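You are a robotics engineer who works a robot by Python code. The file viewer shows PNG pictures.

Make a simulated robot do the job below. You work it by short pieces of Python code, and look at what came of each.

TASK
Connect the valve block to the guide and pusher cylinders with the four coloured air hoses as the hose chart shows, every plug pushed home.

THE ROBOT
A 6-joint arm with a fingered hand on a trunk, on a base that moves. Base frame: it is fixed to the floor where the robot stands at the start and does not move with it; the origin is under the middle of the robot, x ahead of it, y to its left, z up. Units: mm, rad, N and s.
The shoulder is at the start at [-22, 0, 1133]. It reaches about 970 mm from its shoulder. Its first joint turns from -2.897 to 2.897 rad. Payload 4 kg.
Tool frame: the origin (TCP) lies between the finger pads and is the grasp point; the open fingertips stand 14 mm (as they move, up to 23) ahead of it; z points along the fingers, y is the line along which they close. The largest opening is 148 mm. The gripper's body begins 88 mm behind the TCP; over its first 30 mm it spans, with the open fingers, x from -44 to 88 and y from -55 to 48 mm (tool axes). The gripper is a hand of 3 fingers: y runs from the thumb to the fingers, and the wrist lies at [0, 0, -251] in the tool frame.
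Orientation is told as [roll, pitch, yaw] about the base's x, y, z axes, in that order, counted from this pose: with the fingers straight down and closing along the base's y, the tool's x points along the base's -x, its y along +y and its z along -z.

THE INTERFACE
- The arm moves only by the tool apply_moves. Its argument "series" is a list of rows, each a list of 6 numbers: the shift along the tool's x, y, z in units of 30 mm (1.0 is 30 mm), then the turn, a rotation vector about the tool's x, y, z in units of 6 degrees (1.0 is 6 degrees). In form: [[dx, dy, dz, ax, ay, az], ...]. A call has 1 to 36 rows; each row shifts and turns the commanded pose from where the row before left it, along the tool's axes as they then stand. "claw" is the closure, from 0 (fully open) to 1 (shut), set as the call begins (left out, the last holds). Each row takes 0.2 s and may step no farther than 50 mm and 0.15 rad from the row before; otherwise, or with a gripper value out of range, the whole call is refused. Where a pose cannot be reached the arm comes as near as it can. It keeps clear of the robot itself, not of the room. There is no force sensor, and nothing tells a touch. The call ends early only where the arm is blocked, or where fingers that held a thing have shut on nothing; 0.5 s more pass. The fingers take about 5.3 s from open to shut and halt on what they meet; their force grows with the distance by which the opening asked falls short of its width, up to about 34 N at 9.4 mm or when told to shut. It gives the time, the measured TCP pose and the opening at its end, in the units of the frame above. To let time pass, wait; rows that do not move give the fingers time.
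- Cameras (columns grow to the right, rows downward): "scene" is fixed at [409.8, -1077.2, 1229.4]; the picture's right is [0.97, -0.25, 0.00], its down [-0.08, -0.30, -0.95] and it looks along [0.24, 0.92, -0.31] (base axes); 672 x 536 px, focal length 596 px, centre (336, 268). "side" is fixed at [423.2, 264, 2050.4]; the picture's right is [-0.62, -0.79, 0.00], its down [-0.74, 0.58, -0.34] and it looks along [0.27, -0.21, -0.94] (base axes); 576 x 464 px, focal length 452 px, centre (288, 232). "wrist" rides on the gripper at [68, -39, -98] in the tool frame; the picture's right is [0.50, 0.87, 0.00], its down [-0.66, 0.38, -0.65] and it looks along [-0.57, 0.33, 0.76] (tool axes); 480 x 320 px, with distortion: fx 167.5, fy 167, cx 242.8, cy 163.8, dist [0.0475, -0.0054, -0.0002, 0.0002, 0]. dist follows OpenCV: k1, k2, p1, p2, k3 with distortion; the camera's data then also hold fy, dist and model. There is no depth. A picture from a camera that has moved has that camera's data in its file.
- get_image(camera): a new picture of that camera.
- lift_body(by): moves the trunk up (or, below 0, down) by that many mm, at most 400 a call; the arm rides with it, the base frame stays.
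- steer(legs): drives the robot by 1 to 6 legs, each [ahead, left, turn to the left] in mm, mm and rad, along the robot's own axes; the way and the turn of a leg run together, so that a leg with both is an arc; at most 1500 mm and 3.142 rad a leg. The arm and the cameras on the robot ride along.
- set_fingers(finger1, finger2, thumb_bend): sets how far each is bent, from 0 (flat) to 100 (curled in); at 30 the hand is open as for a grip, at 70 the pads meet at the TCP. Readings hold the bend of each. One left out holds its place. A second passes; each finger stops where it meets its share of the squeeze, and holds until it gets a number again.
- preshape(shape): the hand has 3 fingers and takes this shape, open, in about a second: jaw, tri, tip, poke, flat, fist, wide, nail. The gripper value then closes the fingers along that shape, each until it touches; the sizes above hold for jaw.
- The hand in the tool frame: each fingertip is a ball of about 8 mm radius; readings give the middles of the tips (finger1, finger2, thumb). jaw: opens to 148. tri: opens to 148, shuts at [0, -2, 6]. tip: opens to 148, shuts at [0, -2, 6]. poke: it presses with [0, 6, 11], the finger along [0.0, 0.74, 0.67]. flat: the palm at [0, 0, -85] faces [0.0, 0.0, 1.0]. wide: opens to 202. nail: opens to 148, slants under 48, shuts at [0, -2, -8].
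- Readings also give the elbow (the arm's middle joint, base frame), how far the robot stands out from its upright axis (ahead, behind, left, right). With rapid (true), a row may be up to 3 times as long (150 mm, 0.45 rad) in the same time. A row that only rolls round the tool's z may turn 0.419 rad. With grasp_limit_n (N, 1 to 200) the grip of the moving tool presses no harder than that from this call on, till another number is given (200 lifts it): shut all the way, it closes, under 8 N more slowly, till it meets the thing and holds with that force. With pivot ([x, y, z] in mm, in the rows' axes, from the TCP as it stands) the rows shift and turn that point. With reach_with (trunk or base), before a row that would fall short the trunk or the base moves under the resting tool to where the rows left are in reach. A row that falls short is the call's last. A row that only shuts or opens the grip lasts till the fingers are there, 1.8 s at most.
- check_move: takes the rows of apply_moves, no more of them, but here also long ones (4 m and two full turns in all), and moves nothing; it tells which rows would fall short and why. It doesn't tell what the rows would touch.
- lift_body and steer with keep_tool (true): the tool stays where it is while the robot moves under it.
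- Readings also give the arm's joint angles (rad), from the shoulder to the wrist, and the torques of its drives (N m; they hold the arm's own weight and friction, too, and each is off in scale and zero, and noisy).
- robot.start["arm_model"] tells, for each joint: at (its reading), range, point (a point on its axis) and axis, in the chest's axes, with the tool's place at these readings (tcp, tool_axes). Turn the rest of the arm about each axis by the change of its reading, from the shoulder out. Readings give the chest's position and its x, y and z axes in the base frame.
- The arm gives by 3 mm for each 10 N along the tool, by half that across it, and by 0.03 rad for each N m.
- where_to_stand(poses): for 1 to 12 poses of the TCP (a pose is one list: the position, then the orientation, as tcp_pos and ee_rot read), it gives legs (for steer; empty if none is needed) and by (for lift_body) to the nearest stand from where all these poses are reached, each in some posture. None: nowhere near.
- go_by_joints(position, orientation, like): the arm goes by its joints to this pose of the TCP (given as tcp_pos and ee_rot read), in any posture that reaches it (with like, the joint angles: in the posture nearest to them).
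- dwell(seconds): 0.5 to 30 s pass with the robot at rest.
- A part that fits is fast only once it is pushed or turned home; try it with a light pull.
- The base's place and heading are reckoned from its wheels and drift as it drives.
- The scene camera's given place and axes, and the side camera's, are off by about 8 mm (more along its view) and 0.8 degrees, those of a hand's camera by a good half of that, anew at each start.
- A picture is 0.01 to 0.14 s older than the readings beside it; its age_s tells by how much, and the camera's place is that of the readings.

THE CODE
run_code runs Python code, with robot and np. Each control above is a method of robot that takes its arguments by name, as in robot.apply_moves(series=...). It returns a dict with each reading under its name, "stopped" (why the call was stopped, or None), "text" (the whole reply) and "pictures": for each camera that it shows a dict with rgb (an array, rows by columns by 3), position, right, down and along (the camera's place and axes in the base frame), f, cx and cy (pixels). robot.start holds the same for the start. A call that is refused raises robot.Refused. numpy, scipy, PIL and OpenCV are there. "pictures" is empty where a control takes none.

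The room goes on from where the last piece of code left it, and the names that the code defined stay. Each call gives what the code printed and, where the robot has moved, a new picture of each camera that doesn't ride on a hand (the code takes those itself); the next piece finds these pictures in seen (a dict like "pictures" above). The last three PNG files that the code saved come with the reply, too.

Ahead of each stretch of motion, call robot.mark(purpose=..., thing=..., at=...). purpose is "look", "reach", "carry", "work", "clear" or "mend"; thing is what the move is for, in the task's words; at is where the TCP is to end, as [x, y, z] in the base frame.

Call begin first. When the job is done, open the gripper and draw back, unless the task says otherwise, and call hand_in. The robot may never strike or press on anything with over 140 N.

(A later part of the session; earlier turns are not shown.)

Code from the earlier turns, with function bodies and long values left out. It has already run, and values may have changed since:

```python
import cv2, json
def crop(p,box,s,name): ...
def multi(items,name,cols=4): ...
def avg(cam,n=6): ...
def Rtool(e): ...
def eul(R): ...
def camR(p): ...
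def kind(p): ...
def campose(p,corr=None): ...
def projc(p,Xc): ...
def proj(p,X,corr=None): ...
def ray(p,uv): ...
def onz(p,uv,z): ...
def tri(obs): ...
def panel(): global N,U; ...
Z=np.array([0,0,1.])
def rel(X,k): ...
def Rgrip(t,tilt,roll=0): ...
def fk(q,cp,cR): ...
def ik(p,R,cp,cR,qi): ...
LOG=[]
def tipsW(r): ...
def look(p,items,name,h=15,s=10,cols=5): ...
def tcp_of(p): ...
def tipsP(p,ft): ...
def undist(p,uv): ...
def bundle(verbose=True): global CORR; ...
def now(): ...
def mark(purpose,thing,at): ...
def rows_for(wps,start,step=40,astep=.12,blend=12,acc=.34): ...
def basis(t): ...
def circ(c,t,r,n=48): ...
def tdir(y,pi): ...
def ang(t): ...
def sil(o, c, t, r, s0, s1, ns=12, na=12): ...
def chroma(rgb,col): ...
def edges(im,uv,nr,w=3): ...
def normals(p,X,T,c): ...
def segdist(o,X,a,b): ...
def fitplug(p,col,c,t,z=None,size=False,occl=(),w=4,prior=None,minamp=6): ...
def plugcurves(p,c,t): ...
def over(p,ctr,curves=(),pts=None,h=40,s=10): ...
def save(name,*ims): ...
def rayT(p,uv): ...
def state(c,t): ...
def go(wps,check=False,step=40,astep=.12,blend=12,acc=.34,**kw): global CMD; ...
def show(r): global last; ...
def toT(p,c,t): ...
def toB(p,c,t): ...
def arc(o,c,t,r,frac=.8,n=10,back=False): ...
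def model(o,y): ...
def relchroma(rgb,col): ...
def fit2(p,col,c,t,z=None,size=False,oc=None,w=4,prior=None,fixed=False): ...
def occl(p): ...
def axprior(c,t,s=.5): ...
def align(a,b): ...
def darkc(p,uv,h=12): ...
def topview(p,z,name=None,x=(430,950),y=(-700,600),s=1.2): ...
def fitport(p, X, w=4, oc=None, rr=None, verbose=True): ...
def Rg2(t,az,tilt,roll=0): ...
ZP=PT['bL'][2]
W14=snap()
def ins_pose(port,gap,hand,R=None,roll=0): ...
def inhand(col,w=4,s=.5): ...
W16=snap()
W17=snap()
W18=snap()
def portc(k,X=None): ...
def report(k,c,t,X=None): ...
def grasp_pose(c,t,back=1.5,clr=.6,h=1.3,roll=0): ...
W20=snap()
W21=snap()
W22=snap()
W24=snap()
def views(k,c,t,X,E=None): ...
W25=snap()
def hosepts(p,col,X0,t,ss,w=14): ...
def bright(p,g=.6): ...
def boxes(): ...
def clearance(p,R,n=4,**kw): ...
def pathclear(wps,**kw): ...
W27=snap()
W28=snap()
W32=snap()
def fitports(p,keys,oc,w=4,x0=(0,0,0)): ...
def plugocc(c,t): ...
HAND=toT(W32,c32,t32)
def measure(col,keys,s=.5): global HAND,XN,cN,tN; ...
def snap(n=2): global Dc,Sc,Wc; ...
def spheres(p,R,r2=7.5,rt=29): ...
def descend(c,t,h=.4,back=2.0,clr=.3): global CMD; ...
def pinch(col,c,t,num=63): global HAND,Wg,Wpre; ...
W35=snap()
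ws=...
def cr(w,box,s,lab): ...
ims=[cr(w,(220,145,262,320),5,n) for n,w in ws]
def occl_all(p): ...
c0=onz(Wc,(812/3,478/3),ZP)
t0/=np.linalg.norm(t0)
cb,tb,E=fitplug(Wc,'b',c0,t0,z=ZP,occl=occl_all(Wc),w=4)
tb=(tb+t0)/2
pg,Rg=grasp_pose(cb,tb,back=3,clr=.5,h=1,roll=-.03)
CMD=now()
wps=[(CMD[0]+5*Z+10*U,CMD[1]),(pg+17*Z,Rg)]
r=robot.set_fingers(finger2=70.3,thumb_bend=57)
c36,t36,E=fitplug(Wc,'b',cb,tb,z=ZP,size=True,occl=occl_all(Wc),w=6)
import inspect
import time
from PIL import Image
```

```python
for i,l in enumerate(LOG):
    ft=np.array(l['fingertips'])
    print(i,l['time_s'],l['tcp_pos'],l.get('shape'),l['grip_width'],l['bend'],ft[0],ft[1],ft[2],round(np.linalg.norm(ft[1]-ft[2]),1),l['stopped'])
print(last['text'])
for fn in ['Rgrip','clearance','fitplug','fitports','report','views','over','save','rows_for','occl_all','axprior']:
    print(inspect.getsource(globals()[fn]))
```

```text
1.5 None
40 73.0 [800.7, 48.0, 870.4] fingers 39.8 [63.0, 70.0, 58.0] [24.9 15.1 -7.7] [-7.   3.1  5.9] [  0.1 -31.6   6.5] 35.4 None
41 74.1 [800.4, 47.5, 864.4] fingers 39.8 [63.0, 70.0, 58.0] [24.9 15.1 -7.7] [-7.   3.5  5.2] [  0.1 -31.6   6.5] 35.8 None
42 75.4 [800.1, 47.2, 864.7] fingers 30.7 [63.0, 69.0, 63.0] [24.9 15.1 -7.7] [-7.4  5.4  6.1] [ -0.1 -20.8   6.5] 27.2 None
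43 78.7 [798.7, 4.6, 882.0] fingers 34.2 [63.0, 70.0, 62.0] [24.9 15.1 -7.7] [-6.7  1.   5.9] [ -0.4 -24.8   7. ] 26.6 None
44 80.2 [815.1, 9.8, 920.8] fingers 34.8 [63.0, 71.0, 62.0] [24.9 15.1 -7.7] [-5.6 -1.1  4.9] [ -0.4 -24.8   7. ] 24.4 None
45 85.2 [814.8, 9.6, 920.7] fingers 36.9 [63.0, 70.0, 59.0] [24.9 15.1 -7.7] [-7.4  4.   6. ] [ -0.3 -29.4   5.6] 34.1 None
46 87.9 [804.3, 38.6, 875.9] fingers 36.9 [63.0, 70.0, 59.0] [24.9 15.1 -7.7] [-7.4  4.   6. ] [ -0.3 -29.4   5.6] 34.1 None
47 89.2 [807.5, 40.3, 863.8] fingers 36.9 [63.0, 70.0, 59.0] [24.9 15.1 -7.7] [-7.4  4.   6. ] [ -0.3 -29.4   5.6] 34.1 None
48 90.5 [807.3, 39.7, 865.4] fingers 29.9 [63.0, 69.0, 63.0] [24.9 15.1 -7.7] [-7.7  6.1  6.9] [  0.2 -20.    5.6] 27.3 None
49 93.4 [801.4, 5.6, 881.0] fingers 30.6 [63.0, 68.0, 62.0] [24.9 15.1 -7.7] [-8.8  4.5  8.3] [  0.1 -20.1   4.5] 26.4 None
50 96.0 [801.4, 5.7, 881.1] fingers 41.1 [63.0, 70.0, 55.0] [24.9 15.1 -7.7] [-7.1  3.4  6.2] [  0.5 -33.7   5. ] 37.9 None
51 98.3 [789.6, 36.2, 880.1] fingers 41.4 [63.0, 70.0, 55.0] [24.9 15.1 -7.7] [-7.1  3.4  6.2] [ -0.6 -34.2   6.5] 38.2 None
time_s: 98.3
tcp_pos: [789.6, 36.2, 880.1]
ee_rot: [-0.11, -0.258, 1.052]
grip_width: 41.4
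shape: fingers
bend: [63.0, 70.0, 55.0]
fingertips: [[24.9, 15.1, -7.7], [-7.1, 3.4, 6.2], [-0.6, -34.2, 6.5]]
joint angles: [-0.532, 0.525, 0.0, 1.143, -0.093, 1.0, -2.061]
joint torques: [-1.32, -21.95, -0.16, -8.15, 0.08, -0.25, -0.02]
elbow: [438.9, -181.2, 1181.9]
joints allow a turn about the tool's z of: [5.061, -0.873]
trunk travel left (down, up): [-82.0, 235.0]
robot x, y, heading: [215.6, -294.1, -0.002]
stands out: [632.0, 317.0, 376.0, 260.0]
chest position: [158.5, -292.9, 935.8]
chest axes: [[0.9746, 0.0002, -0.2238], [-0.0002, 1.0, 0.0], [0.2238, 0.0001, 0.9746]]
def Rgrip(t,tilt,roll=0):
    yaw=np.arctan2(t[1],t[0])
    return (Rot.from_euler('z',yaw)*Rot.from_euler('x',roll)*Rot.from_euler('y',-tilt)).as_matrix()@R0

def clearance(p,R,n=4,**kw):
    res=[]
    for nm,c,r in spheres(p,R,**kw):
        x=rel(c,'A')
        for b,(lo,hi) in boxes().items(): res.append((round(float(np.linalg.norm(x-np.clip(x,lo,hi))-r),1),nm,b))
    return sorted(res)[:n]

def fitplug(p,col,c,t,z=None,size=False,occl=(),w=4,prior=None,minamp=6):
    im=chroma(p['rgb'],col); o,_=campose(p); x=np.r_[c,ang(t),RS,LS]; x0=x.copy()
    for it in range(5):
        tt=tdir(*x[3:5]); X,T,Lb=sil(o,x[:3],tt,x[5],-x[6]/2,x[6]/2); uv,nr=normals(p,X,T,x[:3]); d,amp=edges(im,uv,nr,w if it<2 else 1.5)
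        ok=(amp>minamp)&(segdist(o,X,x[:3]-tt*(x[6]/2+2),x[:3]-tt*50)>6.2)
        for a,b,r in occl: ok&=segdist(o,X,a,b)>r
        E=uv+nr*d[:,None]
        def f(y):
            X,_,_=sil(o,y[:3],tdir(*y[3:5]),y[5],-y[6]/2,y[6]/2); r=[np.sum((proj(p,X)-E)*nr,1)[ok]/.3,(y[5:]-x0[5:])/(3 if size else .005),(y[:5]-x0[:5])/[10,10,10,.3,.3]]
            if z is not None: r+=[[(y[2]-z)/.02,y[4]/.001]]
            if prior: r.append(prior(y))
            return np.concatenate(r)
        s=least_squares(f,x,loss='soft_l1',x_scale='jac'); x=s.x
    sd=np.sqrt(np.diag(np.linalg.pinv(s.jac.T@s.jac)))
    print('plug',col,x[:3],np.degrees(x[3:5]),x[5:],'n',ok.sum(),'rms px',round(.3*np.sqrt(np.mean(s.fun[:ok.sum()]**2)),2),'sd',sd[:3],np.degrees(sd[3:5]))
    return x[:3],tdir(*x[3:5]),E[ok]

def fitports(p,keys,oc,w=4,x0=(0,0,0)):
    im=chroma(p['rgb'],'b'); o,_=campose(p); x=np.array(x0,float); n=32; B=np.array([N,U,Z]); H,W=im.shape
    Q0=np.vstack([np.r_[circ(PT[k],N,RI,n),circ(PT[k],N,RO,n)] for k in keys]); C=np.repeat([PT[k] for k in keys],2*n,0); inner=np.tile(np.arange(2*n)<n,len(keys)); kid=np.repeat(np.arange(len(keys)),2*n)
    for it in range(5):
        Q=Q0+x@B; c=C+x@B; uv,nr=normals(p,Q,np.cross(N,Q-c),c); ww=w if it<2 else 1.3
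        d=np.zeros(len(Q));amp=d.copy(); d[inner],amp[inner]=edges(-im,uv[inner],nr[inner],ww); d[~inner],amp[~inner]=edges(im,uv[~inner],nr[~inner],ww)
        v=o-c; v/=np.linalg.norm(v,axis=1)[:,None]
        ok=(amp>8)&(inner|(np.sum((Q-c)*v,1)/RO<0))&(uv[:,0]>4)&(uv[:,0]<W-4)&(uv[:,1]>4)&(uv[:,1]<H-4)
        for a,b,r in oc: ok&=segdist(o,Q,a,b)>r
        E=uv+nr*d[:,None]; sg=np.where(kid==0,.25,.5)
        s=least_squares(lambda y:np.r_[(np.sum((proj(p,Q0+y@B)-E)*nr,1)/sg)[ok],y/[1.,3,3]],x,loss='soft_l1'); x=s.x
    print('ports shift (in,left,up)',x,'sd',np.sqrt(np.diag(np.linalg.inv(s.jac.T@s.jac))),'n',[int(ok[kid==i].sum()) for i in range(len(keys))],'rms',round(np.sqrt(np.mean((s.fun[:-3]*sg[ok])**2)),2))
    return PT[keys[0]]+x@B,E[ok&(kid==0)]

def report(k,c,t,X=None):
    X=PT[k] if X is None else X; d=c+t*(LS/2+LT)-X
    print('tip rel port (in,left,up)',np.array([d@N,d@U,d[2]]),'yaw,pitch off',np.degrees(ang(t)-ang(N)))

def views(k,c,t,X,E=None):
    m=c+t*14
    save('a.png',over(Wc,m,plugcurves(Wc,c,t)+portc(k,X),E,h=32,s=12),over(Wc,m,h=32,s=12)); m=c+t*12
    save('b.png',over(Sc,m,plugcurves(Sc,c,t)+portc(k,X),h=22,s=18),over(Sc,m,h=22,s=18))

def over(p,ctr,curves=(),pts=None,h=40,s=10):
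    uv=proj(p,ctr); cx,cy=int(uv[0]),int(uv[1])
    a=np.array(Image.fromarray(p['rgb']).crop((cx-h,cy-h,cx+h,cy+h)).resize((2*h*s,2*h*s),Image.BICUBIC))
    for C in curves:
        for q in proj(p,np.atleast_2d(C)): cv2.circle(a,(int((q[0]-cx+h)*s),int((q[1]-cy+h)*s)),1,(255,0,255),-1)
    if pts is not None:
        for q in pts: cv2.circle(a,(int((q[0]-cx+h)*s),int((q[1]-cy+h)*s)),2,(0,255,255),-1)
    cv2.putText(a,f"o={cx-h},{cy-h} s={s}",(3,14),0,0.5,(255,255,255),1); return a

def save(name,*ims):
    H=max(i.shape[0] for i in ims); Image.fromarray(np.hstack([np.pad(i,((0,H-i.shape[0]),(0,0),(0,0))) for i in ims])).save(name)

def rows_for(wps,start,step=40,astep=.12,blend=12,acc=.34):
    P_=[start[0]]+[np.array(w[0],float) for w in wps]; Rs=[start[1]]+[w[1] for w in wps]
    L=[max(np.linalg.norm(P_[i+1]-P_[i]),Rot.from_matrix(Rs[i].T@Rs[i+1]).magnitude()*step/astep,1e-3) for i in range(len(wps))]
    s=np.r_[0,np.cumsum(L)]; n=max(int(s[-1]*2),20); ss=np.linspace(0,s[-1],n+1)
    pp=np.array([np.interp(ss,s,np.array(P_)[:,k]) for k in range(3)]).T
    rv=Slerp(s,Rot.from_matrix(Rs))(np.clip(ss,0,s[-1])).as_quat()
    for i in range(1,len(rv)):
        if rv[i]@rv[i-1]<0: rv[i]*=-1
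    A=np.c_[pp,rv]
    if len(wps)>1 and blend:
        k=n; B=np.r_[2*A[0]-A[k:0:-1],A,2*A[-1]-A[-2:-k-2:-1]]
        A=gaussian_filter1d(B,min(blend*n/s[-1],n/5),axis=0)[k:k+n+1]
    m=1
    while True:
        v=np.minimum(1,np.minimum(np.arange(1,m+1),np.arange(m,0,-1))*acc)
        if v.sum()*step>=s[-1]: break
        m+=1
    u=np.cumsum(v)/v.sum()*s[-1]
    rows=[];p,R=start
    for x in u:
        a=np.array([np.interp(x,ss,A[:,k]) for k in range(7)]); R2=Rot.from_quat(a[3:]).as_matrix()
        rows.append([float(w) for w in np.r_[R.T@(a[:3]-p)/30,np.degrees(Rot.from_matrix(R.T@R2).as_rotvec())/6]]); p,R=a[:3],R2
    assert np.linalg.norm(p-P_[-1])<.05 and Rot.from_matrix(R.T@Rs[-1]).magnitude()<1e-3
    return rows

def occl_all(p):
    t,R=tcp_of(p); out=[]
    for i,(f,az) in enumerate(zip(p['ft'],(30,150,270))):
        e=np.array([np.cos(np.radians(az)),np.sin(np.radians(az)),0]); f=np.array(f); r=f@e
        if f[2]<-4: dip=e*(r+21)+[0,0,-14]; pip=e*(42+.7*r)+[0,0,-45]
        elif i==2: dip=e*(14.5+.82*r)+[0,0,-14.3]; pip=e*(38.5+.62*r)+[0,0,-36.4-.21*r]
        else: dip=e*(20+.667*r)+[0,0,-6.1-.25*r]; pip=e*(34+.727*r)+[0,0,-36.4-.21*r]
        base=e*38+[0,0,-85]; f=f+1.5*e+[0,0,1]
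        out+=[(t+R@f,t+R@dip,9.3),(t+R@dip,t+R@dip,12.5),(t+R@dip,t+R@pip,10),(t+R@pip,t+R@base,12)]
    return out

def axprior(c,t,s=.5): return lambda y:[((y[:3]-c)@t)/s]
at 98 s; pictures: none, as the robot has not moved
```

```python
for i,l in enumerate(LOG[:40]):
    ft=np.array(l['fingertips'])
    print(i,l['time_s'],l['tcp_pos'][2],l.get('shape'),l['bend'],ft[0],ft[1],ft[2],round(np.linalg.norm(ft[1]-ft[2]),1))
```

```text
0 3.0 1023.0 jaw [30.0, 30.0, 30.0] [70.9 41.2  6.6] [-70.8  40.8   5.7] [  0.4 -81.9   7.1] 141.9
1 6.2 1022.8 jaw [30.0, 30.0, 30.0] [70.9 41.2  6.6] [-70.8  40.8   5.7] [  0.4 -81.9   7.1] 141.9
2 9.7 907.2 jaw [55.0, 55.0, 55.0] [30.1 16.4  6.1] [-30.2  17.5   6.2] [  0.  -34.9   6. ] 60.5
3 10.7 907.1 fingers [68.0, 68.0, 55.0] [9.  5.  5.4] [-9.1  5.1  7. ] [  0.  -34.9   6. ] 41.0
4 12.2 868.8 fingers [69.0, 69.0, 55.0] [8.4 5.8 6.3] [-7.2  5.4  5.8] [  0.  -34.4   5.9] 40.4
5 13.2 868.2 fingers [69.0, 69.0, 55.0] [8.4 5.8 6.3] [-7.2  5.4  5.8] [  0.2 -35.5   6.2] 41.6
6 14.4 869.5 fingers [70.0, 70.0, 65.0] [7.5 3.6 7. ] [-7.1  4.   6.8] [ -0.7 -23.1   8.6] 27.9
7 16.3 901.4 fingers [70.0, 69.0, 65.0] [6.3 2.4 5.7] [-8.1  4.5  6.9] [  0.1 -23.7   8.5] 29.4
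8 19.8 923.2 fingers [70.0, 70.0, 66.0] [7.8 3.5 6.3] [-7.4  5.3  5.6] [ -0.1 -18.8   8.4] 25.3
9 21.1 938.2 fingers [70.0, 70.0, 66.0] [7.8 3.5 6.3] [-7.4  5.3  5.6] [ -0.1 -18.8   8.4] 25.3
10 22.0 938.2 nail [31.0, 31.0, 33.0] [68.7 39.3  7.1] [-68.3  39.8   7.2] [  0.3 -81.2   6. ] 139.1
11 26.7 899.6 nail [63.0, 63.0, 52.0] [25.5 13.7 -8.9] [-24.7  13.7  -9.1] [ -0.2 -28.8  -7.6] 49.1
12 27.9 899.5 fingers [63.0, 72.0, 59.0] [25.5 13.7 -8.9] [-5.6  2.8  0.3] [  0.  -21.8  -2.8] 25.4
13 28.4 899.5 fingers [63.0, 68.0, 58.0] [25.5 13.7 -8.9] [-10.    6.    6.2] [  0.4 -22.9  -1.4] 31.6
14 30.1 878.2 fingers [63.0, 68.0, 57.0] [25.5 13.7 -8.9] [-10.    6.    6.2] [  0.4 -31.2   5.9] 38.6
15 31.1 863.5 fingers [63.0, 68.0, 57.0] [25.5 13.7 -8.9] [-10.    6.    6.2] [  0.4 -31.2   5.9] 38.6
16 32.2 868.5 fingers [63.0, 68.0, 68.0] [25.5 13.7 -8.9] [-10.1   6.4   6.4] [ -0.3 -20.4   9.6] 28.7
17 33.7 865.4 fingers [63.0, 68.0, 58.0] [25.5 13.7 -8.9] [-11.1   6.5   6.1] [ -0.2 -38.3   9.6] 46.2
18 35.4 865.0 fingers [63.0, 68.0, 59.0] [25.5 13.7 -8.9] [-10.7   6.2   5.9] [ -0.1 -28.    5.4] 35.8
19 36.7 865.2 fingers [63.0, 66.0, 66.0] [25.5 13.7 -8.9] [-11.9   7.9   7.1] [ -0.2 -15.3   6.2] 26.0
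20 38.8 906.5 fingers [63.0, 67.0, 64.0] [25.5 13.7 -8.9] [-11.2   5.9   5.3] [ -0.5 -18.1   4.7] 26.3
21 40.1 906.5 fingers [63.0, 67.0, 63.0] [25.5 13.7 -8.9] [-12.3   4.9   8.4] [  0.  -18.9   4.8] 27.0
22 42.9 917.3 fingers [63.0, 69.0, 65.0] [25.5 13.7 -8.9] [-7.8  5.1  6.2] [  0.8 -17.3   5.9] 24.0
23 43.8 917.4 fingers [63.0, 70.0, 56.0] [25.5 13.7 -8.9] [-6.   4.   5.5] [  0.1 -32.5   6. ] 37.0
24 46.7 884.3 fingers [63.0, 70.0, 56.0] [25.5 13.7 -8.9] [-6.   4.   5.5] [  0.3 -34.2   5.2] 38.7
25 48.0 863.4 fingers [63.0, 70.0, 56.0] [25.5 13.7 -8.9] [-6.   4.   5.5] [  0.3 -34.2   5.2] 38.7
26 49.4 863.2 fingers [63.0, 69.0, 62.0] [25.5 13.7 -8.9] [-9.   4.4  6.3] [  0.1 -20.6   5. ] 26.6
27 50.8 872.2 fingers [63.0, 71.0, 59.0] [25.5 13.7 -8.9] [-7.   1.7  5.3] [ -0.1 -25.    4.7] 27.6
28 54.2 880.6 fingers [63.0, 71.0, 59.0] [25.5 13.7 -8.9] [-6.2  0.8  5.8] [ -0.1 -25.    4.7] 26.5
29 56.0 916.5 fingers [63.0, 71.0, 59.0] [25.5 13.7 -8.9] [-6.2  0.8  5.8] [ -0.1 -25.    4.7] 26.5
30 57.4 915.8 fingers [63.0, 70.0, 60.0] [25.5 13.7 -8.9] [-6.1  4.1  6.6] [ -0.2 -20.5   3.3] 25.5
31 58.3 915.7 fingers [63.0, 70.0, 57.0] [25.5 13.7 -8.9] [-6.1  4.1  6.6] [  0.3 -32.    5.7] 36.7
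32 61.5 880.6 fingers [63.0, 70.0, 57.0] [25.5 13.7 -8.9] [-6.1  4.1  6.6] [  0.3 -32.    5.7] 36.7
33 63.0 863.4 fingers [63.0, 70.0, 57.0] [25.5 13.7 -8.9] [-6.1  4.1  6.6] [  0.3 -32.    5.7] 36.7
34 64.1 865.8 fingers [63.0, 70.0, 64.0] [25.5 13.7 -8.9] [-6.1  4.1  6.6] [  0.3 -23.4   7.7] 28.3
35 65.6 872.6 fingers [63.0, 70.0, 64.0] [25.5 13.7 -8.9] [-6.1  4.1  6.6] [ -0.3 -23.2   8.2] 28.0
36 66.5 872.5 fingers [63.0, 67.0, 64.0] [25.5 13.7 -8.9] [-9.7  7.5  7.9] [  0.3 -17.4   4.1] 27.1
37 68.7 866.9 fingers [63.0, 71.0, 64.0] [25.5 13.7 -8.9] [-5.3  5.2  3.9] [  0.  -21.6   6.7] 27.5
38 71.2 869.1 fingers [63.0, 72.0, 62.0] [24.9 15.1 -7.7] [-6.5 -0.3  3.8] [  0.4 -25.9   7.1] 26.7
39 72.1 870.5 fingers [63.0, 72.0, 58.0] [24.9 15.1 -7.7] [-6.5 -0.3  3.8] [ -0.6 -31.1   6.4] 31.5
at 98 s; pictures: none, as the robot has not moved
```

```python
for k,v in list(globals().items()):
    if isinstance(v,dict) and 'rgb' in v:
        if v['rgb'].shape[0]==320: print(k,np.round(tcp_of(v)[0],1),v.get('ft'))
        else: print(k,v['rgb'].shape)
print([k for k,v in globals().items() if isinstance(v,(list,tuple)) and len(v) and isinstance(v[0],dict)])
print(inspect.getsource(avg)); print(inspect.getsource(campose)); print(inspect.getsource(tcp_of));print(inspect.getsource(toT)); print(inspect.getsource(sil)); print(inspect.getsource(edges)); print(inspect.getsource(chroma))
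```

```text
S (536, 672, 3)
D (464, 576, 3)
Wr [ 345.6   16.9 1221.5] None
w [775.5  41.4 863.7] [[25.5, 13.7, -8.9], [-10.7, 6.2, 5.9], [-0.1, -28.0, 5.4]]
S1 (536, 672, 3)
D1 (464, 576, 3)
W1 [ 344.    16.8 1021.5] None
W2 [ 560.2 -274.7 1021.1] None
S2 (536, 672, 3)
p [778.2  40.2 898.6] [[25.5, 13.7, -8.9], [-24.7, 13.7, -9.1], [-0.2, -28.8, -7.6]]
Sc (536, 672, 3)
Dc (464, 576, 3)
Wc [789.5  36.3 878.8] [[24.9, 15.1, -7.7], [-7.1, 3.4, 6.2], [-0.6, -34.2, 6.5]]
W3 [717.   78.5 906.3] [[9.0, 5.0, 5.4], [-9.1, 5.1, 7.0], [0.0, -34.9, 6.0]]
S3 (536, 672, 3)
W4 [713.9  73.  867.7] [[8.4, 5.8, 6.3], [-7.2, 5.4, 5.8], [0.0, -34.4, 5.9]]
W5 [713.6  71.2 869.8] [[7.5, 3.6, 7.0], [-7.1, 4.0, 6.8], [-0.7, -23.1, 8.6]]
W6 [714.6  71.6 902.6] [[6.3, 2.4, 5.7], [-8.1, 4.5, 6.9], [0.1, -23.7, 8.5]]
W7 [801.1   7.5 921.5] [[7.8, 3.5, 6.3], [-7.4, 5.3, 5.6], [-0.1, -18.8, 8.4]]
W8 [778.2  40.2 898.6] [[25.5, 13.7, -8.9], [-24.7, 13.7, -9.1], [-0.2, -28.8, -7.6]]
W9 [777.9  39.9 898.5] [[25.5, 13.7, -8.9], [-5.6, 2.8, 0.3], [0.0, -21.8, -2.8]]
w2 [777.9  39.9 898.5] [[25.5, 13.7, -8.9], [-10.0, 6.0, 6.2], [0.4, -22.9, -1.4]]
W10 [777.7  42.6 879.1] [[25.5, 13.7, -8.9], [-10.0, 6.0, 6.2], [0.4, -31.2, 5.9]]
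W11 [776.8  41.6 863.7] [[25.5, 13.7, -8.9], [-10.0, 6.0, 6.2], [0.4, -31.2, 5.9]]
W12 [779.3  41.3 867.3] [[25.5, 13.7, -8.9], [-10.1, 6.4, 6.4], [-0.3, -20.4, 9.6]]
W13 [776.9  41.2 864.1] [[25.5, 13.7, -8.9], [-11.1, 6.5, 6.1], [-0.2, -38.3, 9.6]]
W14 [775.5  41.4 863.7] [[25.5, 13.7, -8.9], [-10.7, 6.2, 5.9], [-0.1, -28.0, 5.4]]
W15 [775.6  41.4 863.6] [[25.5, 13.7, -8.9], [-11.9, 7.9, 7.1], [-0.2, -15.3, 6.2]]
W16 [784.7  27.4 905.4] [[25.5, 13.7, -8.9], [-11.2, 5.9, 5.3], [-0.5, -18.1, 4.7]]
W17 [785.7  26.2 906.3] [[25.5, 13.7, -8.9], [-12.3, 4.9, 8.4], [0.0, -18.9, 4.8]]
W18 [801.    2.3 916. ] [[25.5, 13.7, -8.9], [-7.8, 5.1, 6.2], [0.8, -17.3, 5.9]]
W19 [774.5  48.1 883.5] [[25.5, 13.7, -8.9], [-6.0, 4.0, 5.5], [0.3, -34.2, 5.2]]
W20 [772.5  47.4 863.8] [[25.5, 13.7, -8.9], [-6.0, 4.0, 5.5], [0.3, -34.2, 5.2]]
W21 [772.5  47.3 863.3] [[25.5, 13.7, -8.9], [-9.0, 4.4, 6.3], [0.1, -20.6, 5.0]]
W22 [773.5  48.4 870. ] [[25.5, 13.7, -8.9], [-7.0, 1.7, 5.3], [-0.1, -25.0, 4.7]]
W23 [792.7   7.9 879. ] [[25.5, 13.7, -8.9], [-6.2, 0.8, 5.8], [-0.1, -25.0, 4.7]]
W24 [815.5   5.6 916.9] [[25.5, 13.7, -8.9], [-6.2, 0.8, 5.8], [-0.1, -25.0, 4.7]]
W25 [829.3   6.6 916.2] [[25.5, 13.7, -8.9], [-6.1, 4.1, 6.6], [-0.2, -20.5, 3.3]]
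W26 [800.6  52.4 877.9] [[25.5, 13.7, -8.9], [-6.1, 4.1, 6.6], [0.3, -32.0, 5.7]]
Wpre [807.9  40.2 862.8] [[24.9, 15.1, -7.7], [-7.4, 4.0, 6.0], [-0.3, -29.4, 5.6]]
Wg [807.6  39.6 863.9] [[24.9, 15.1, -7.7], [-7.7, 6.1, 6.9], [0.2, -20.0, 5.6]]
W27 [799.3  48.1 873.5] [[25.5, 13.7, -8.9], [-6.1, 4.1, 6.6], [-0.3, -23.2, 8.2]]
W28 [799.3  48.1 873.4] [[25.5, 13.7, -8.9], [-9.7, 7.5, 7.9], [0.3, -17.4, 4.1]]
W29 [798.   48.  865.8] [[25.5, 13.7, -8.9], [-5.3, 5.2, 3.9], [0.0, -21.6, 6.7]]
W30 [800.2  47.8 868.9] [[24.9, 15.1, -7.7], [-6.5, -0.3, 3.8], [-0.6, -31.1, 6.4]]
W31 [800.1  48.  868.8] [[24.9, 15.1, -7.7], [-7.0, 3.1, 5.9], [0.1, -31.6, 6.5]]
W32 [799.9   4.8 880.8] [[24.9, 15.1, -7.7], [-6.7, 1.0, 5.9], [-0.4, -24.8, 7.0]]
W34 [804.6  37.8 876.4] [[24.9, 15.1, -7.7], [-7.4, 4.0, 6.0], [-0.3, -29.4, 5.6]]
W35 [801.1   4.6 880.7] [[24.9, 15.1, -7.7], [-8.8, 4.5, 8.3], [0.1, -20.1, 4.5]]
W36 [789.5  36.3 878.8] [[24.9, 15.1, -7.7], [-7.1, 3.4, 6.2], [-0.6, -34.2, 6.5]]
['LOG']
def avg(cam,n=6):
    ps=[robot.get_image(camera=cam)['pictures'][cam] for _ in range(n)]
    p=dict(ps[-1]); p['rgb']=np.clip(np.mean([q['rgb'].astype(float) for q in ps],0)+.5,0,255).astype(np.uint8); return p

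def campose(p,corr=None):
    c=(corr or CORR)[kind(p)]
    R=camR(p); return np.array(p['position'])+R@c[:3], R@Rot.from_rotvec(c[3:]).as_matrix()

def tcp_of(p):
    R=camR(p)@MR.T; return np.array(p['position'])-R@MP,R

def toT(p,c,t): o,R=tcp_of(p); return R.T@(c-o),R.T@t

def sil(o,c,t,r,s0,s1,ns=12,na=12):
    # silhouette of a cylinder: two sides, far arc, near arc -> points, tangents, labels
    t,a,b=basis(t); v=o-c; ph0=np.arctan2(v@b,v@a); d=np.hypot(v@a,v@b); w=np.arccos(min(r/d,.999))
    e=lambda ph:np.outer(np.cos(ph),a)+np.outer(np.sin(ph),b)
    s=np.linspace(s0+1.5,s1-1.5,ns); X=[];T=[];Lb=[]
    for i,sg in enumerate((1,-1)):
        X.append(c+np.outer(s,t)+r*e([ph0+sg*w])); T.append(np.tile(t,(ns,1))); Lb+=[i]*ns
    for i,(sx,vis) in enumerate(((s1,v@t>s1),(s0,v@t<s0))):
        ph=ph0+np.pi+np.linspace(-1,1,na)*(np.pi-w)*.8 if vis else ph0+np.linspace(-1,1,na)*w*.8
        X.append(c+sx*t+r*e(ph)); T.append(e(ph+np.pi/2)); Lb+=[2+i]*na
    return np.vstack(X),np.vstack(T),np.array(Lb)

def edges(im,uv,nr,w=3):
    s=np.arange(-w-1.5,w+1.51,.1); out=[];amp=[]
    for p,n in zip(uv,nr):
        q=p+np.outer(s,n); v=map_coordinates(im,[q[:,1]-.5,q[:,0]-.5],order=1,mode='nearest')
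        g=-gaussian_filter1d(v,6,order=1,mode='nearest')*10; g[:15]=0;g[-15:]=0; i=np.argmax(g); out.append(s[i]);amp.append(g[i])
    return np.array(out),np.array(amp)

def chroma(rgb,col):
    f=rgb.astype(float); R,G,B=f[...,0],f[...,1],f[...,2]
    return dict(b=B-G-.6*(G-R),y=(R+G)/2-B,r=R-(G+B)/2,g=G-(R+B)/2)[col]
at 98 s; pictures: none, as the robot has not moved
```

```python
def cropT(p,lab,h=36,s=7):
    o,R=tcp_of(p); a=over(p,o+R@np.array([-6,-12,6.]),h=h,s=s); cv2.putText(a,lab,(3,34),0,.7,(255,255,0),2); return a
save('a.png',np.vstack([np.hstack([cropT(globals()[k],k) for k in row]) for row in (['W20','W21','W22'],['W23','W24','W25'])]))
save('b.png',np.vstack([np.hstack([cropT(globals()[k],k) for k in row]) for row in (['W15','W16','W17'],['W32','Wg','W35'])]))
cT=np.array([-6,-12,8.]); tT=np.array([np.cos(np.radians(196))*.96,np.sin(np.radians(196))*.96,.276])
for k in ['W21','W22','W23','W24','W15','W16','W17','W27','W28','W29','W32','Wg']:
    p=globals()[k]; cp,tp=toB(p,cT,tT)
    c,t,E=fitplug(p,'b',cp,tp,occl=occl_all(p),w=7); c,t,E=fitplug(p,'b',c,t,occl=occl_all(p),w=3)
    t_,a_,b_=basis(t); print(k,toT(p,c,t),[np.array([t_,a_,b_])@(x-c) for x in tipsP(p,p['ft'])[1:]])
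```

```text
plug b [786.22  50.7  857.32] [58.76  0.54] [ 8.  25.4] n 20 rms px 0.1 sd [0.17 0.8  0.74] [1.31 1.87]
plug b [786.19  50.8  857.23] [58.92  0.61] [ 8.  25.4] n 20 rms px 0.11 sd [0.18 0.8  0.74] [1.33 1.9 ]
W21 (array([ -4.42, -12.14,   8.34]), array([-0.91, -0.32,  0.25])) [array([-1.6 , 17.09,  1.96]), array([-2.26, -9.52,  2.72])]
plug b [787.64  52.13 863.78] [59.35  1.31] [ 8.  25.4] n 23 rms px 0.12 sd [0.11 0.67 0.58] [1.06 1.66]
plug b [787.62  52.11 863.8 ] [59.52  1.09] [ 8.  25.4] n 23 rms px 0.12 sd [0.1  0.67 0.58] [1.04 1.65]
W22 (array([ -4.63, -12.52,   8.51]), array([-0.92, -0.31,  0.24])) [array([-3.04, 14.19,  2.72]), array([ -1.19, -13.32,   3.47])]
plug b [801.68  -3.87 873.01] [-0.61  2.67] [ 8.  25.4] n 20 rms px 0.11 sd [0.65 0.31 0.64] [0.98 1.87]
plug b [801.72  -3.86 872.97] [-0.69  2.79] [ 8.  25.4] n 21 rms px 0.12 sd [0.63 0.31 0.62] [0.99 1.84]
W23 (array([ -4.33, -12.96,   8.36]), array([-0.95, -0.23,  0.2 ])) [array([-1.95, 13.85,  1.94]), array([ -1.94, -12.63,   3.59])]
plug b [823.22  -6.77 910.27] [-5.88  2.9 ] [ 8.  25.4] n 20 rms px 0.11 sd [0.62 0.26 0.65] [0.99 1.95]
plug b [823.12  -6.81 910.36] [-5.69  2.6 ] [ 8.  25.4] n 21 rms px 0.11 sd [0.61 0.26 0.63] [0.97 1.88]
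W24 (array([ -4.26, -13.  ,   8.31]), array([-0.96, -0.23,  0.17])) [array([-1.79, 13.86,  2.21]), array([ -1.78, -12.64,   3.38])]
plug b [788.31  48.15 860.24] [57.17 -7.1 ] [ 8.  25.4] n 12 rms px 0.07 sd [1.55 7.7  6.92] [ 9.1  10.92]
plug b [784.56  50.17 855.2 ] [56.63 -6.67] [ 8.  25.4] n 17 rms px 0.08 sd [0.98 1.21 1.71] [7.18 8.55]
W15 (array([-8.63, -6.28, 10.69]), array([-0.88, -0.34,  0.31])) [array([-3.13, 14.38,  2.87]), array([ -5.77, -11.49,   2.71])]
plug b [797.91  32.56 896.85] [30.73  3.97] [ 8.  25.4] n 15 rms px 0.1 sd [0.34 0.98 0.98] [1.85 2.92]
plug b [797.88  32.58 896.82] [30.47  4.21] [ 8.  25.4] n 15 rms px 0.1 sd [0.35 1.   1.01] [1.87 3.02]
W16 (array([-9.84, -7.03, 11.36]), array([-0.9 , -0.41,  0.14])) [array([-4.89, 12.29,  5.55]), array([ -4.87, -13.99,   5.88])]
plug b [791.25  19.46 895.93] [ 18.16 -20.29] [ 8.  25.4] n 8 rms px 0.25 sd [1.06 2.41 2.49] [14.47 12.5 ]
plug b [790.39  23.35 888.33] [ 15.62 -37.74] [ 8.  25.4] n 9 rms px 0.38 sd [1.38 2.21 1.76] [13.84  8.39]
W17 (array([ 3.22, -4.05, 18.01]), array([-0.48, -0.44,  0.76])) [array([-3.74, 15.99, 11.98]), array([ -1.97, -10.5 ,  17.06])]
plug b [811.85  52.4  864.54] [51.57  2.86] [ 8.  25.4] n 21 rms px 0.2 sd [0.17 0.82 0.68] [1.11 1.89]
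plug b [811.84  52.38 864.57] [51.74  2.67] [ 8.  25.4] n 21 rms px 0.19 sd [0.18 0.85 0.7 ] [1.11 1.93]
W27 (array([-5.8 , -9.2 , 11.69]), array([-0.93, -0.25,  0.25])) [array([-4.38, 12.82,  4.39]), array([ -2.45, -15.01,   2.67])]
plug b [809.06  54.71 864.46] [43.23  0.46] [ 8.  25.4] n 18 rms px 0.22 sd [0.22 1.06 0.84] [2.   2.21]
plug b [808.72  53.78 864.88] [41.43  2.6 ] [ 8.  25.4] n 20 rms px 0.16 sd [0.16 0.88 0.72] [1.92 2.14]
W28 (array([-6.02, -5.82, 11.12]), array([-0.87, -0.42,  0.24])) [array([-3.21, 13.37,  3.51]), array([ -2.32, -13.63,   5.66])]
plug b [829.02 177.28 788.12] [46.95 -8.17] [ 8.  25.4] n 34 rms px 0.7 sd [2.06 5.69 2.99] [9.55 8.17]
plug b [837.07 225.24 760.64] [44.71 -1.67] [ 8.  25.4] n 39 rms px 0.49 sd [0.9  5.25 3.17] [4.28 4.62]
W29 (array([-134.29,   35.16,  157.29]), array([-0.87, -0.37,  0.33])) [array([-151.51,  -91.32,   98.85]), array([-145.34, -117.74,   94.6 ])]
plug b [812.88  -5.67 872.72] [-1.68  6.67] [ 8.  25.4] n 18 rms px 0.12 sd [0.86 0.43 0.82] [1.21 2.45]
plug b [812.86  -5.66 872.73] [-1.6   6.46] [ 8.  25.4] n 18 rms px 0.14 sd [0.89 0.45 0.85] [1.22 2.48]
W32 (array([ -6.65, -12.49,  11.86]), array([-0.93, -0.3 ,  0.19])) [array([-5.12, 12.96,  4.83]), array([ -3.07, -13.54,   4.62])]
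plug b [820.27  46.24 853.51] [51.1  -9.52] [ 8.  25.4] n 13 rms px 0.14 sd [0.61 2.38 2.04] [1.49 2.57]
plug b [817.45  40.8  856.47] [41.16  1.12] [ 8.  25.4] n 25 rms px 0.12 sd [0.17 0.63 0.54] [1.3 1.7]
Wg (array([-3.17, -7.53,  9.26]), array([-0.89, -0.37,  0.26])) [array([-1.63, 14.27,  2.37]), array([  0.67, -12.9 ,   3.64])]
at 98 s; pictures: a.png, b.png
```

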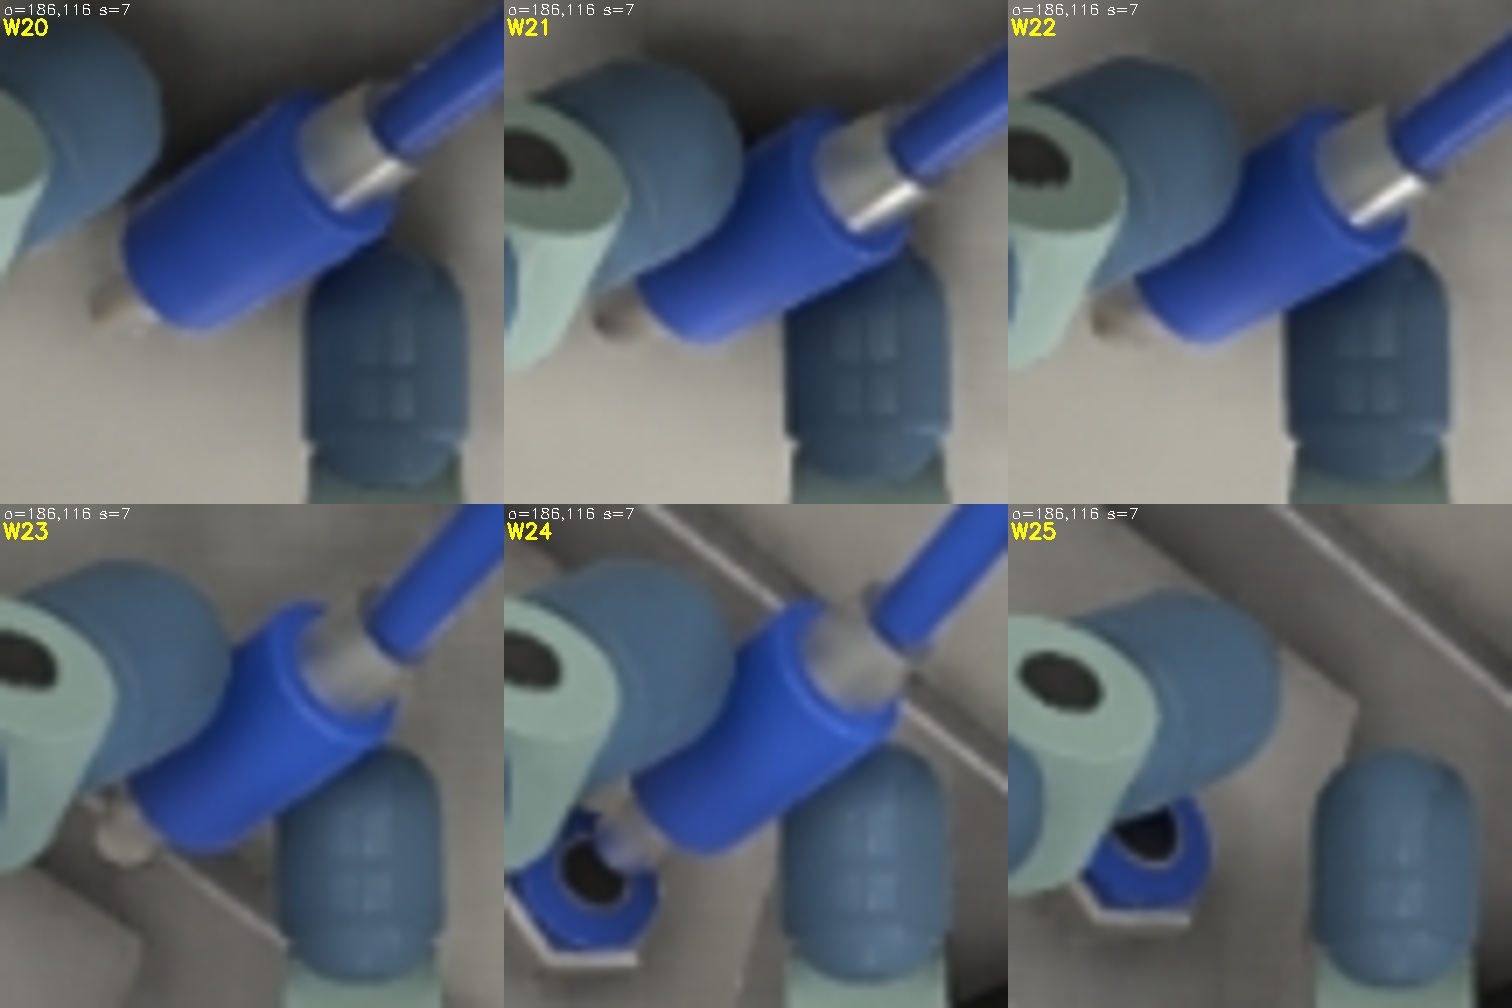

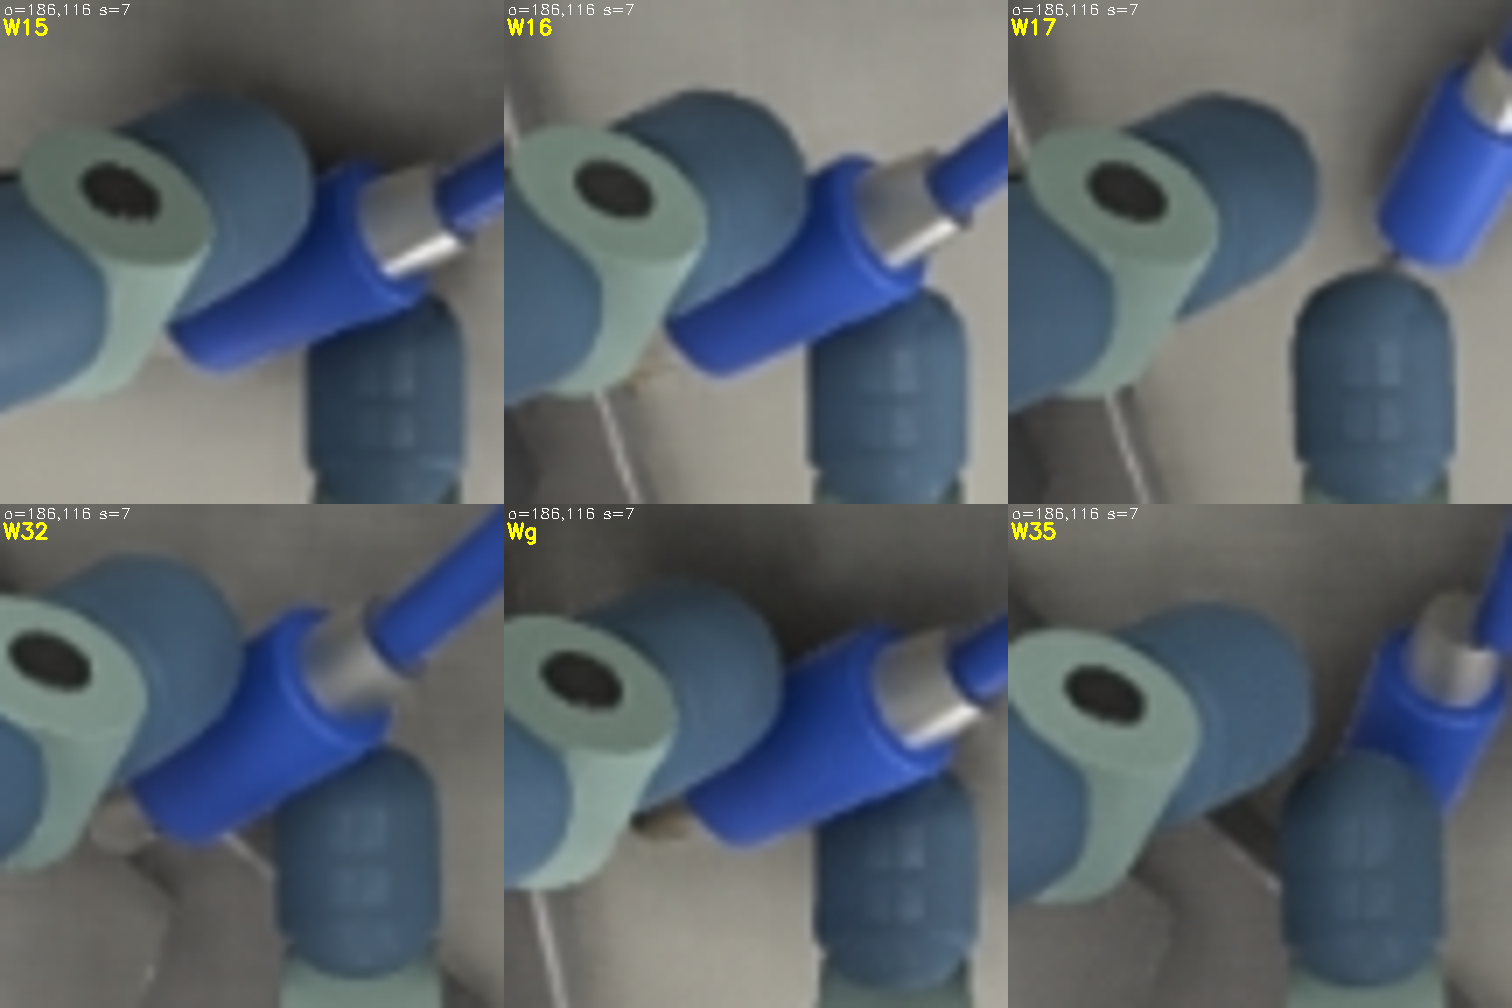

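```python
for k in ['W20','W14','Wpre']:
    p=globals()[k]; cp,tp=toB(p,np.array([-4,-13,8.]),tT)
    c,t,E=fitplug(p,'b',cp,tp,occl=occl_all(p),w=7); c,t,E=fitplug(p,'b',c,t,occl=occl_all(p),w=3)
    c2,t2,E=fitplug(p,'b',c,t,occl=occl_all(p),w=3,prior=lambda y:[y[4]/.002])
    t_,a_,b_=basis(t2); o,R=tcp_of(p); print(k,toT(p,c2,t2),'up in tool',R.T@Z,[np.array([t_,a_,b_])@(x-c2) for x in tipsP(p,p['ft'])[1:]])
    if k=='W20': REF=(toT(p,c2,t2),R.T@Z)
c,t,E=fitplug(Wc,'b',c36,t36,occl=occl_all(Wc),w=3,prior=lambda y:[y[4]/.002])
for roll in(-.03,-.01,0.01):
    pg,Rg=grasp_pose(c36,t36,back=2,clr=.3,h=1.5,roll=roll); print(roll,pg,Rg.T@(c36-pg),Rg.T@t36,Rg.T@Z)
print(now())
```

```text
plug b [787.5   49.96 856.98] [62.94 -1.67] [ 8.  25.4] n 40 rms px 0.15 sd [0.08 0.51 0.45] [0.72 1.31]
plug b [787.5   49.96 856.98] [62.91 -1.62] [ 8.  25.4] n 40 rms px 0.15 sd [0.09 0.51 0.45] [0.72 1.31]
plug b [787.44  50.16 856.7 ] [62.19 -0.01] [ 8.  25.4] n 40 rms px 0.16 sd [0.07 0.44 0.33] [0.38 0.12]
W20 (array([ -3.67, -13.46,   9.26]), array([-0.93, -0.26,  0.26])) up in tool [-0.25 -0.07 -0.97] [array([-3.43, 17.43,  2.98]), array([  0.74, -21.04,   4.39])]
plug b [790.86  47.86 855.04] [58.21  0.87] [ 8.  25.4] n 28 rms px 0.14 sd [0.09 0.66 0.62] [1.08 1.89]
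plug b [790.86  47.81 855.06] [58.22  0.8 ] [ 8.  25.4] n 28 rms px 0.13 sd [0.09 0.63 0.59] [1.04 1.81]
plug b [790.85  47.66 855.23] [58.71  0.  ] [ 8.  25.4] n 28 rms px 0.16 sd [0.08 0.52 0.43] [0.5  0.11]
W14 (array([ -7.47, -13.01,  10.99]), array([-0.93, -0.32,  0.2 ])) up in tool [-0.19 -0.06 -0.98] [array([-4.19, 19.21,  4.36]), array([ -3.16, -16.58,   5.03])]
plug b [820.9   38.57 856.57] [47.97 -1.97] [ 8.  25.4] n 34 rms px 0.19 sd [0.18 0.56 0.49] [0.79 1.36]
plug b [820.96  38.76 856.41] [47.84 -1.69] [ 8.  25.4] n 34 rms px 0.19 sd [0.18 0.55 0.49] [0.78 1.38]
plug b [820.94  38.98 856.12] [46.84 -0.01] [ 8.  25.4] n 34 rms px 0.2 sd [0.17 0.45 0.35] [0.49 0.11]
Wpre (array([ -2.64, -11.58,   8.73]), array([-0.92, -0.28,  0.28])) up in tool [-0.27 -0.08 -0.96] [array([-0.67, 16.3 ,  2.59]), array([  1.89, -17.73,   3.87])]
plug b [802.47  37.58 856.39] [43.36  0.01] [ 8.  25.4] n 40 rms px 0.11 sd [0.21 0.43 0.42] [0.38 0.11]
-0.03 [788.18  38.74 863.38] [ -3.34 -12.25   8.56] [-0.92 -0.26  0.28] [-0.26 -0.1  -0.96]
-0.01 [788.24  38.67 863.27] [ -3.42 -12.31   8.25] [-0.92 -0.26  0.28] [-0.26 -0.09 -0.96]
0.01 [788.3   38.61 863.16] [ -3.5  -12.36   7.94] [-0.92 -0.26  0.28] [-0.27 -0.07 -0.96]
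(array([789.5 ,  36.33, 878.83]), array([[-0.48, -0.85,  0.23],
       [-0.84,  0.52,  0.16],
       [-0.26, -0.11, -0.96]]))
at 98 s; pictures: none, as the robot has not moved
```

```python
def descend(c,t,h=.4,back=2.0,clr=1.0,roll=0.):
    global CMD
    pg,Rg=grasp_pose(c,t,back=back,clr=clr,h=h,roll=roll); CMD=now(); go([(pg,Rg)],step=8); return pg
def lying(col,c,t):
    snap(); c1,t1,E=fitplug(Wc,col,c,t,occl=occl_all(Wc),w=4,prior=lambda y:[y[4]/.002]); state(c1,t1); print('in tool (free depth)',toT(Wc,c1,t1))
    save('a.png',over(Wc,c1,plugcurves(Wc,c1,t1),E,h=40,s=10)); return c1,t1
mark('mend','blue hose plug',grasp_pose(c36,t36)[0])
descend(c36,t36)
c1,t1=lying('b',c36,t36); W37=Wc
save('b.png',cropT(W20,'W20'),cropT(W37,'now'))
```

```text
None 99.8 [786.4, 40.6, 864.2] [-0.074, -0.274, 1.048] 41.4 [63.0, 70.0, 55.0] [[24.9, 15.1, -7.7], [-7.0, 2.7, 4.7], [-0.6, -34.2, 6.5]] q [-0.52, 0.539, 0.0, 1.164, -0.042, 0.969, -2.096] tau [-1.49, -20.55, -0.26, -7.14, -0.11, -0.06, 0.03] [158.3, -293.0, 935.8]
5 rows; err [-0.98  1.15  1.  ] [ 0.29 -0.08  0.15]
plug b [802.39  38.13 856.51] [43.3  0. ] [ 8.  25.4] n 40 rms px 0.14 sd [0.2  0.41 0.32] [0.37 0.11]
tips rel plug (fwd,left,up) [array([-39.02,  19.79,   6.16]), array([-2.82, 16.83,  3.79]), array([  1.71, -20.39,   3.08])]
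in tool (free depth) (array([ -3.88, -13.94,   9.06]), array([-0.92, -0.27,  0.28]))
at 100 s; pictures: scene, side, a.png, b.png
```

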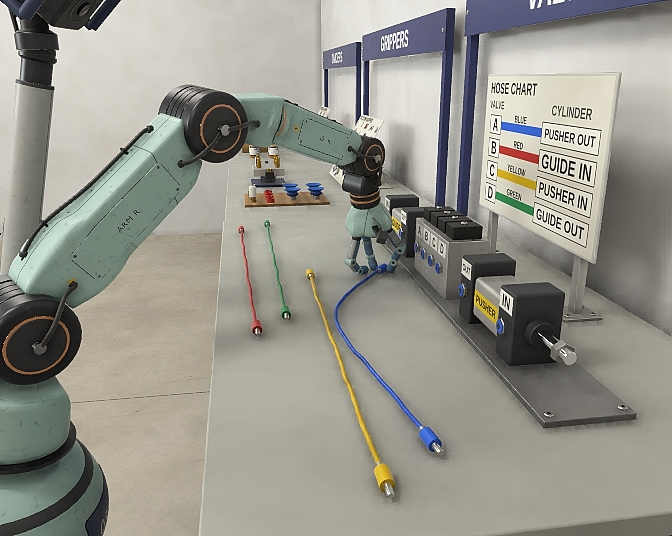

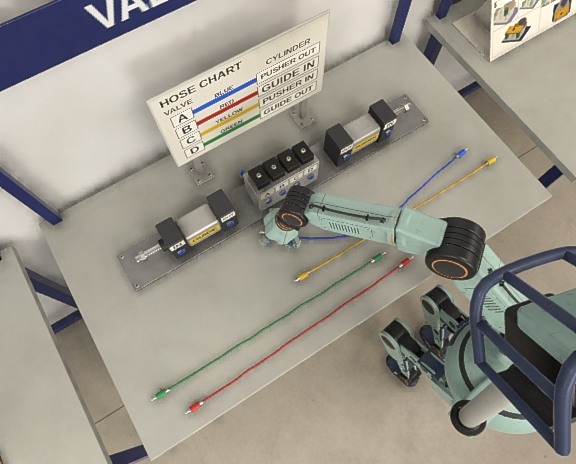

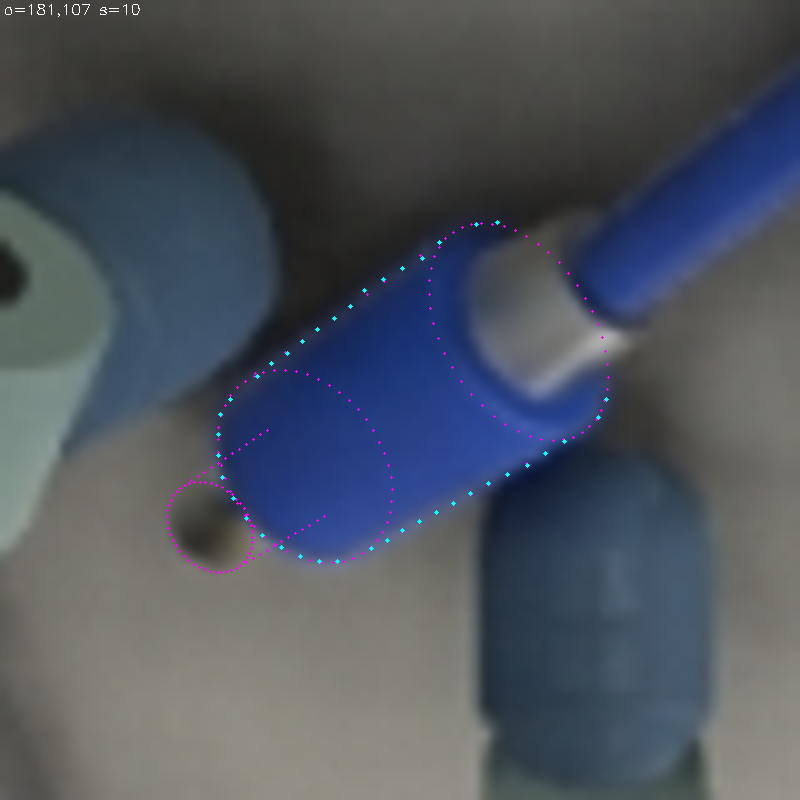

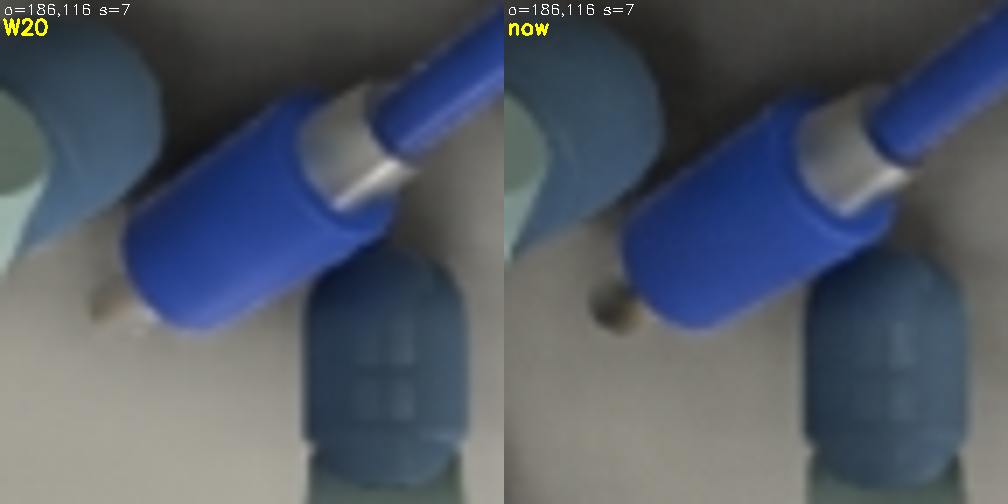

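```python
def pinch(col,c,t,num=63.7):
    global HAND,Wpre,Wg
    Wpre=Wc
    r=robot.set_fingers(thumb_bend=num); show(r)
    t_,a_,b_=basis(t)
    Wg=snap(); c2,t2,E2=fitplug(Wc,col,c+2*a_,t,occl=occl_all(Wc),w=5,prior=axprior(c,t)); state(c2,t2)
    HAND=toT(Wc,c2,t2); print(HAND, 'tcp',tcp_of(Wpre)[0],tcp_of(Wc)[0])
    save('a.png',cropT(Wpre,'before'),cropT(Wc,'now'),cropT(W21,'W21'))
    return np.linalg.norm(np.subtract(*r['fingertips'][1:]))
print(pinch('b',c1,t1))
for i in range(4):
    time.sleep(.3); snap(); inhand('b')
save('b.png',cropT(Wg,'first'),cropT(Wc,'later'),cropT(W22,'W22')); W38=Wg; W39=Wc
```

```text
None 101.1 [785.5, 40.4, 863.8] [-0.077, -0.273, 1.05] 28.4 [63.0, 67.0, 64.0] [[24.9, 15.1, -7.7], [-9.6, 8.5, 7.5], [0.3, -19.3, 6.0]] q [-0.522, 0.538, 0.0, 1.164, -0.042, 0.969, -2.096] tau [-0.94, -20.34, -0.33, -6.4, -0.16, -0.22, -0.03] [158.2, -293.0, 935.8]
plug b [799.95  40.51 856.07] [39.16 -3.29] [ 8.  25.4] n 19 rms px 0.09 sd [0.23 0.55 0.56] [1.96 2.3 ]
tips rel plug (fwd,left,up) [array([-41.75,  13.66,   5.12]), array([-4.07, 19.79,  2.47]), array([-4.  , -9.75,  3.35])]
(array([ -5.53, -11.18,  10.72]), array([-0.88, -0.33,  0.33])) tcp [786.81  40.29 863.12] [785.59  39.54 864.03]
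29.54826560053906
plug b [801.28  39.47 856.36] [42.44 -1.04] [ 8.  25.4] n 18 rms px 0.08 sd [0.22 0.59 0.62] [1.76 2.4 ]
tips rel plug (fwd,left,up) [array([-40.35,  17.51,   6.83]), array([-2.49, 21.38,  2.78]), array([-4.16, -8.11,  3.64])]
in hand (array([ -4.82, -12.42,  10.76]), array([-0.91, -0.28,  0.3 ]))
plug b [801.2   39.47 856.35] [42.59 -1.09] [ 8.  25.4] n 18 rms px 0.1 sd [0.23 0.63 0.66] [1.8  2.46]
tips rel plug (fwd,left,up) [array([-40.25,  17.56,   6.81]), array([-2.38, 21.34,  2.79]), array([-4.12, -8.15,  3.65])]
in hand (array([ -4.77, -12.35,  10.76]), array([-0.91, -0.28,  0.3 ]))
plug b [801.18  39.56 856.22] [42.97 -1.43] [ 8.  25.4] n 18 rms px 0.1 sd [0.23 0.6  0.64] [1.76 2.42]
tips rel plug (fwd,left,up) [array([-40.22,  17.75,   6.7 ]), array([-2.3 , 21.27,  2.91]), array([-4.25, -8.2 ,  3.75])]
in hand (array([ -4.8 , -12.28,  10.9 ]), array([-0.91, -0.27,  0.31]))
plug b [801.14  39.64 856.06] [43.03 -1.57] [ 8.  25.4] n 18 rms px 0.07 sd [0.22 0.57 0.61] [1.72 2.37]
tips rel plug (fwd,left,up) [array([-40.25,  17.69,   6.76]), array([-2.32, 21.18,  3.06]), array([-4.29, -8.29,  3.9 ])]
in hand (array([ -4.81, -12.18,  11.06]), array([-0.91, -0.27,  0.31]))
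at 103 s; pictures: scene, side, a.png, b.png
```

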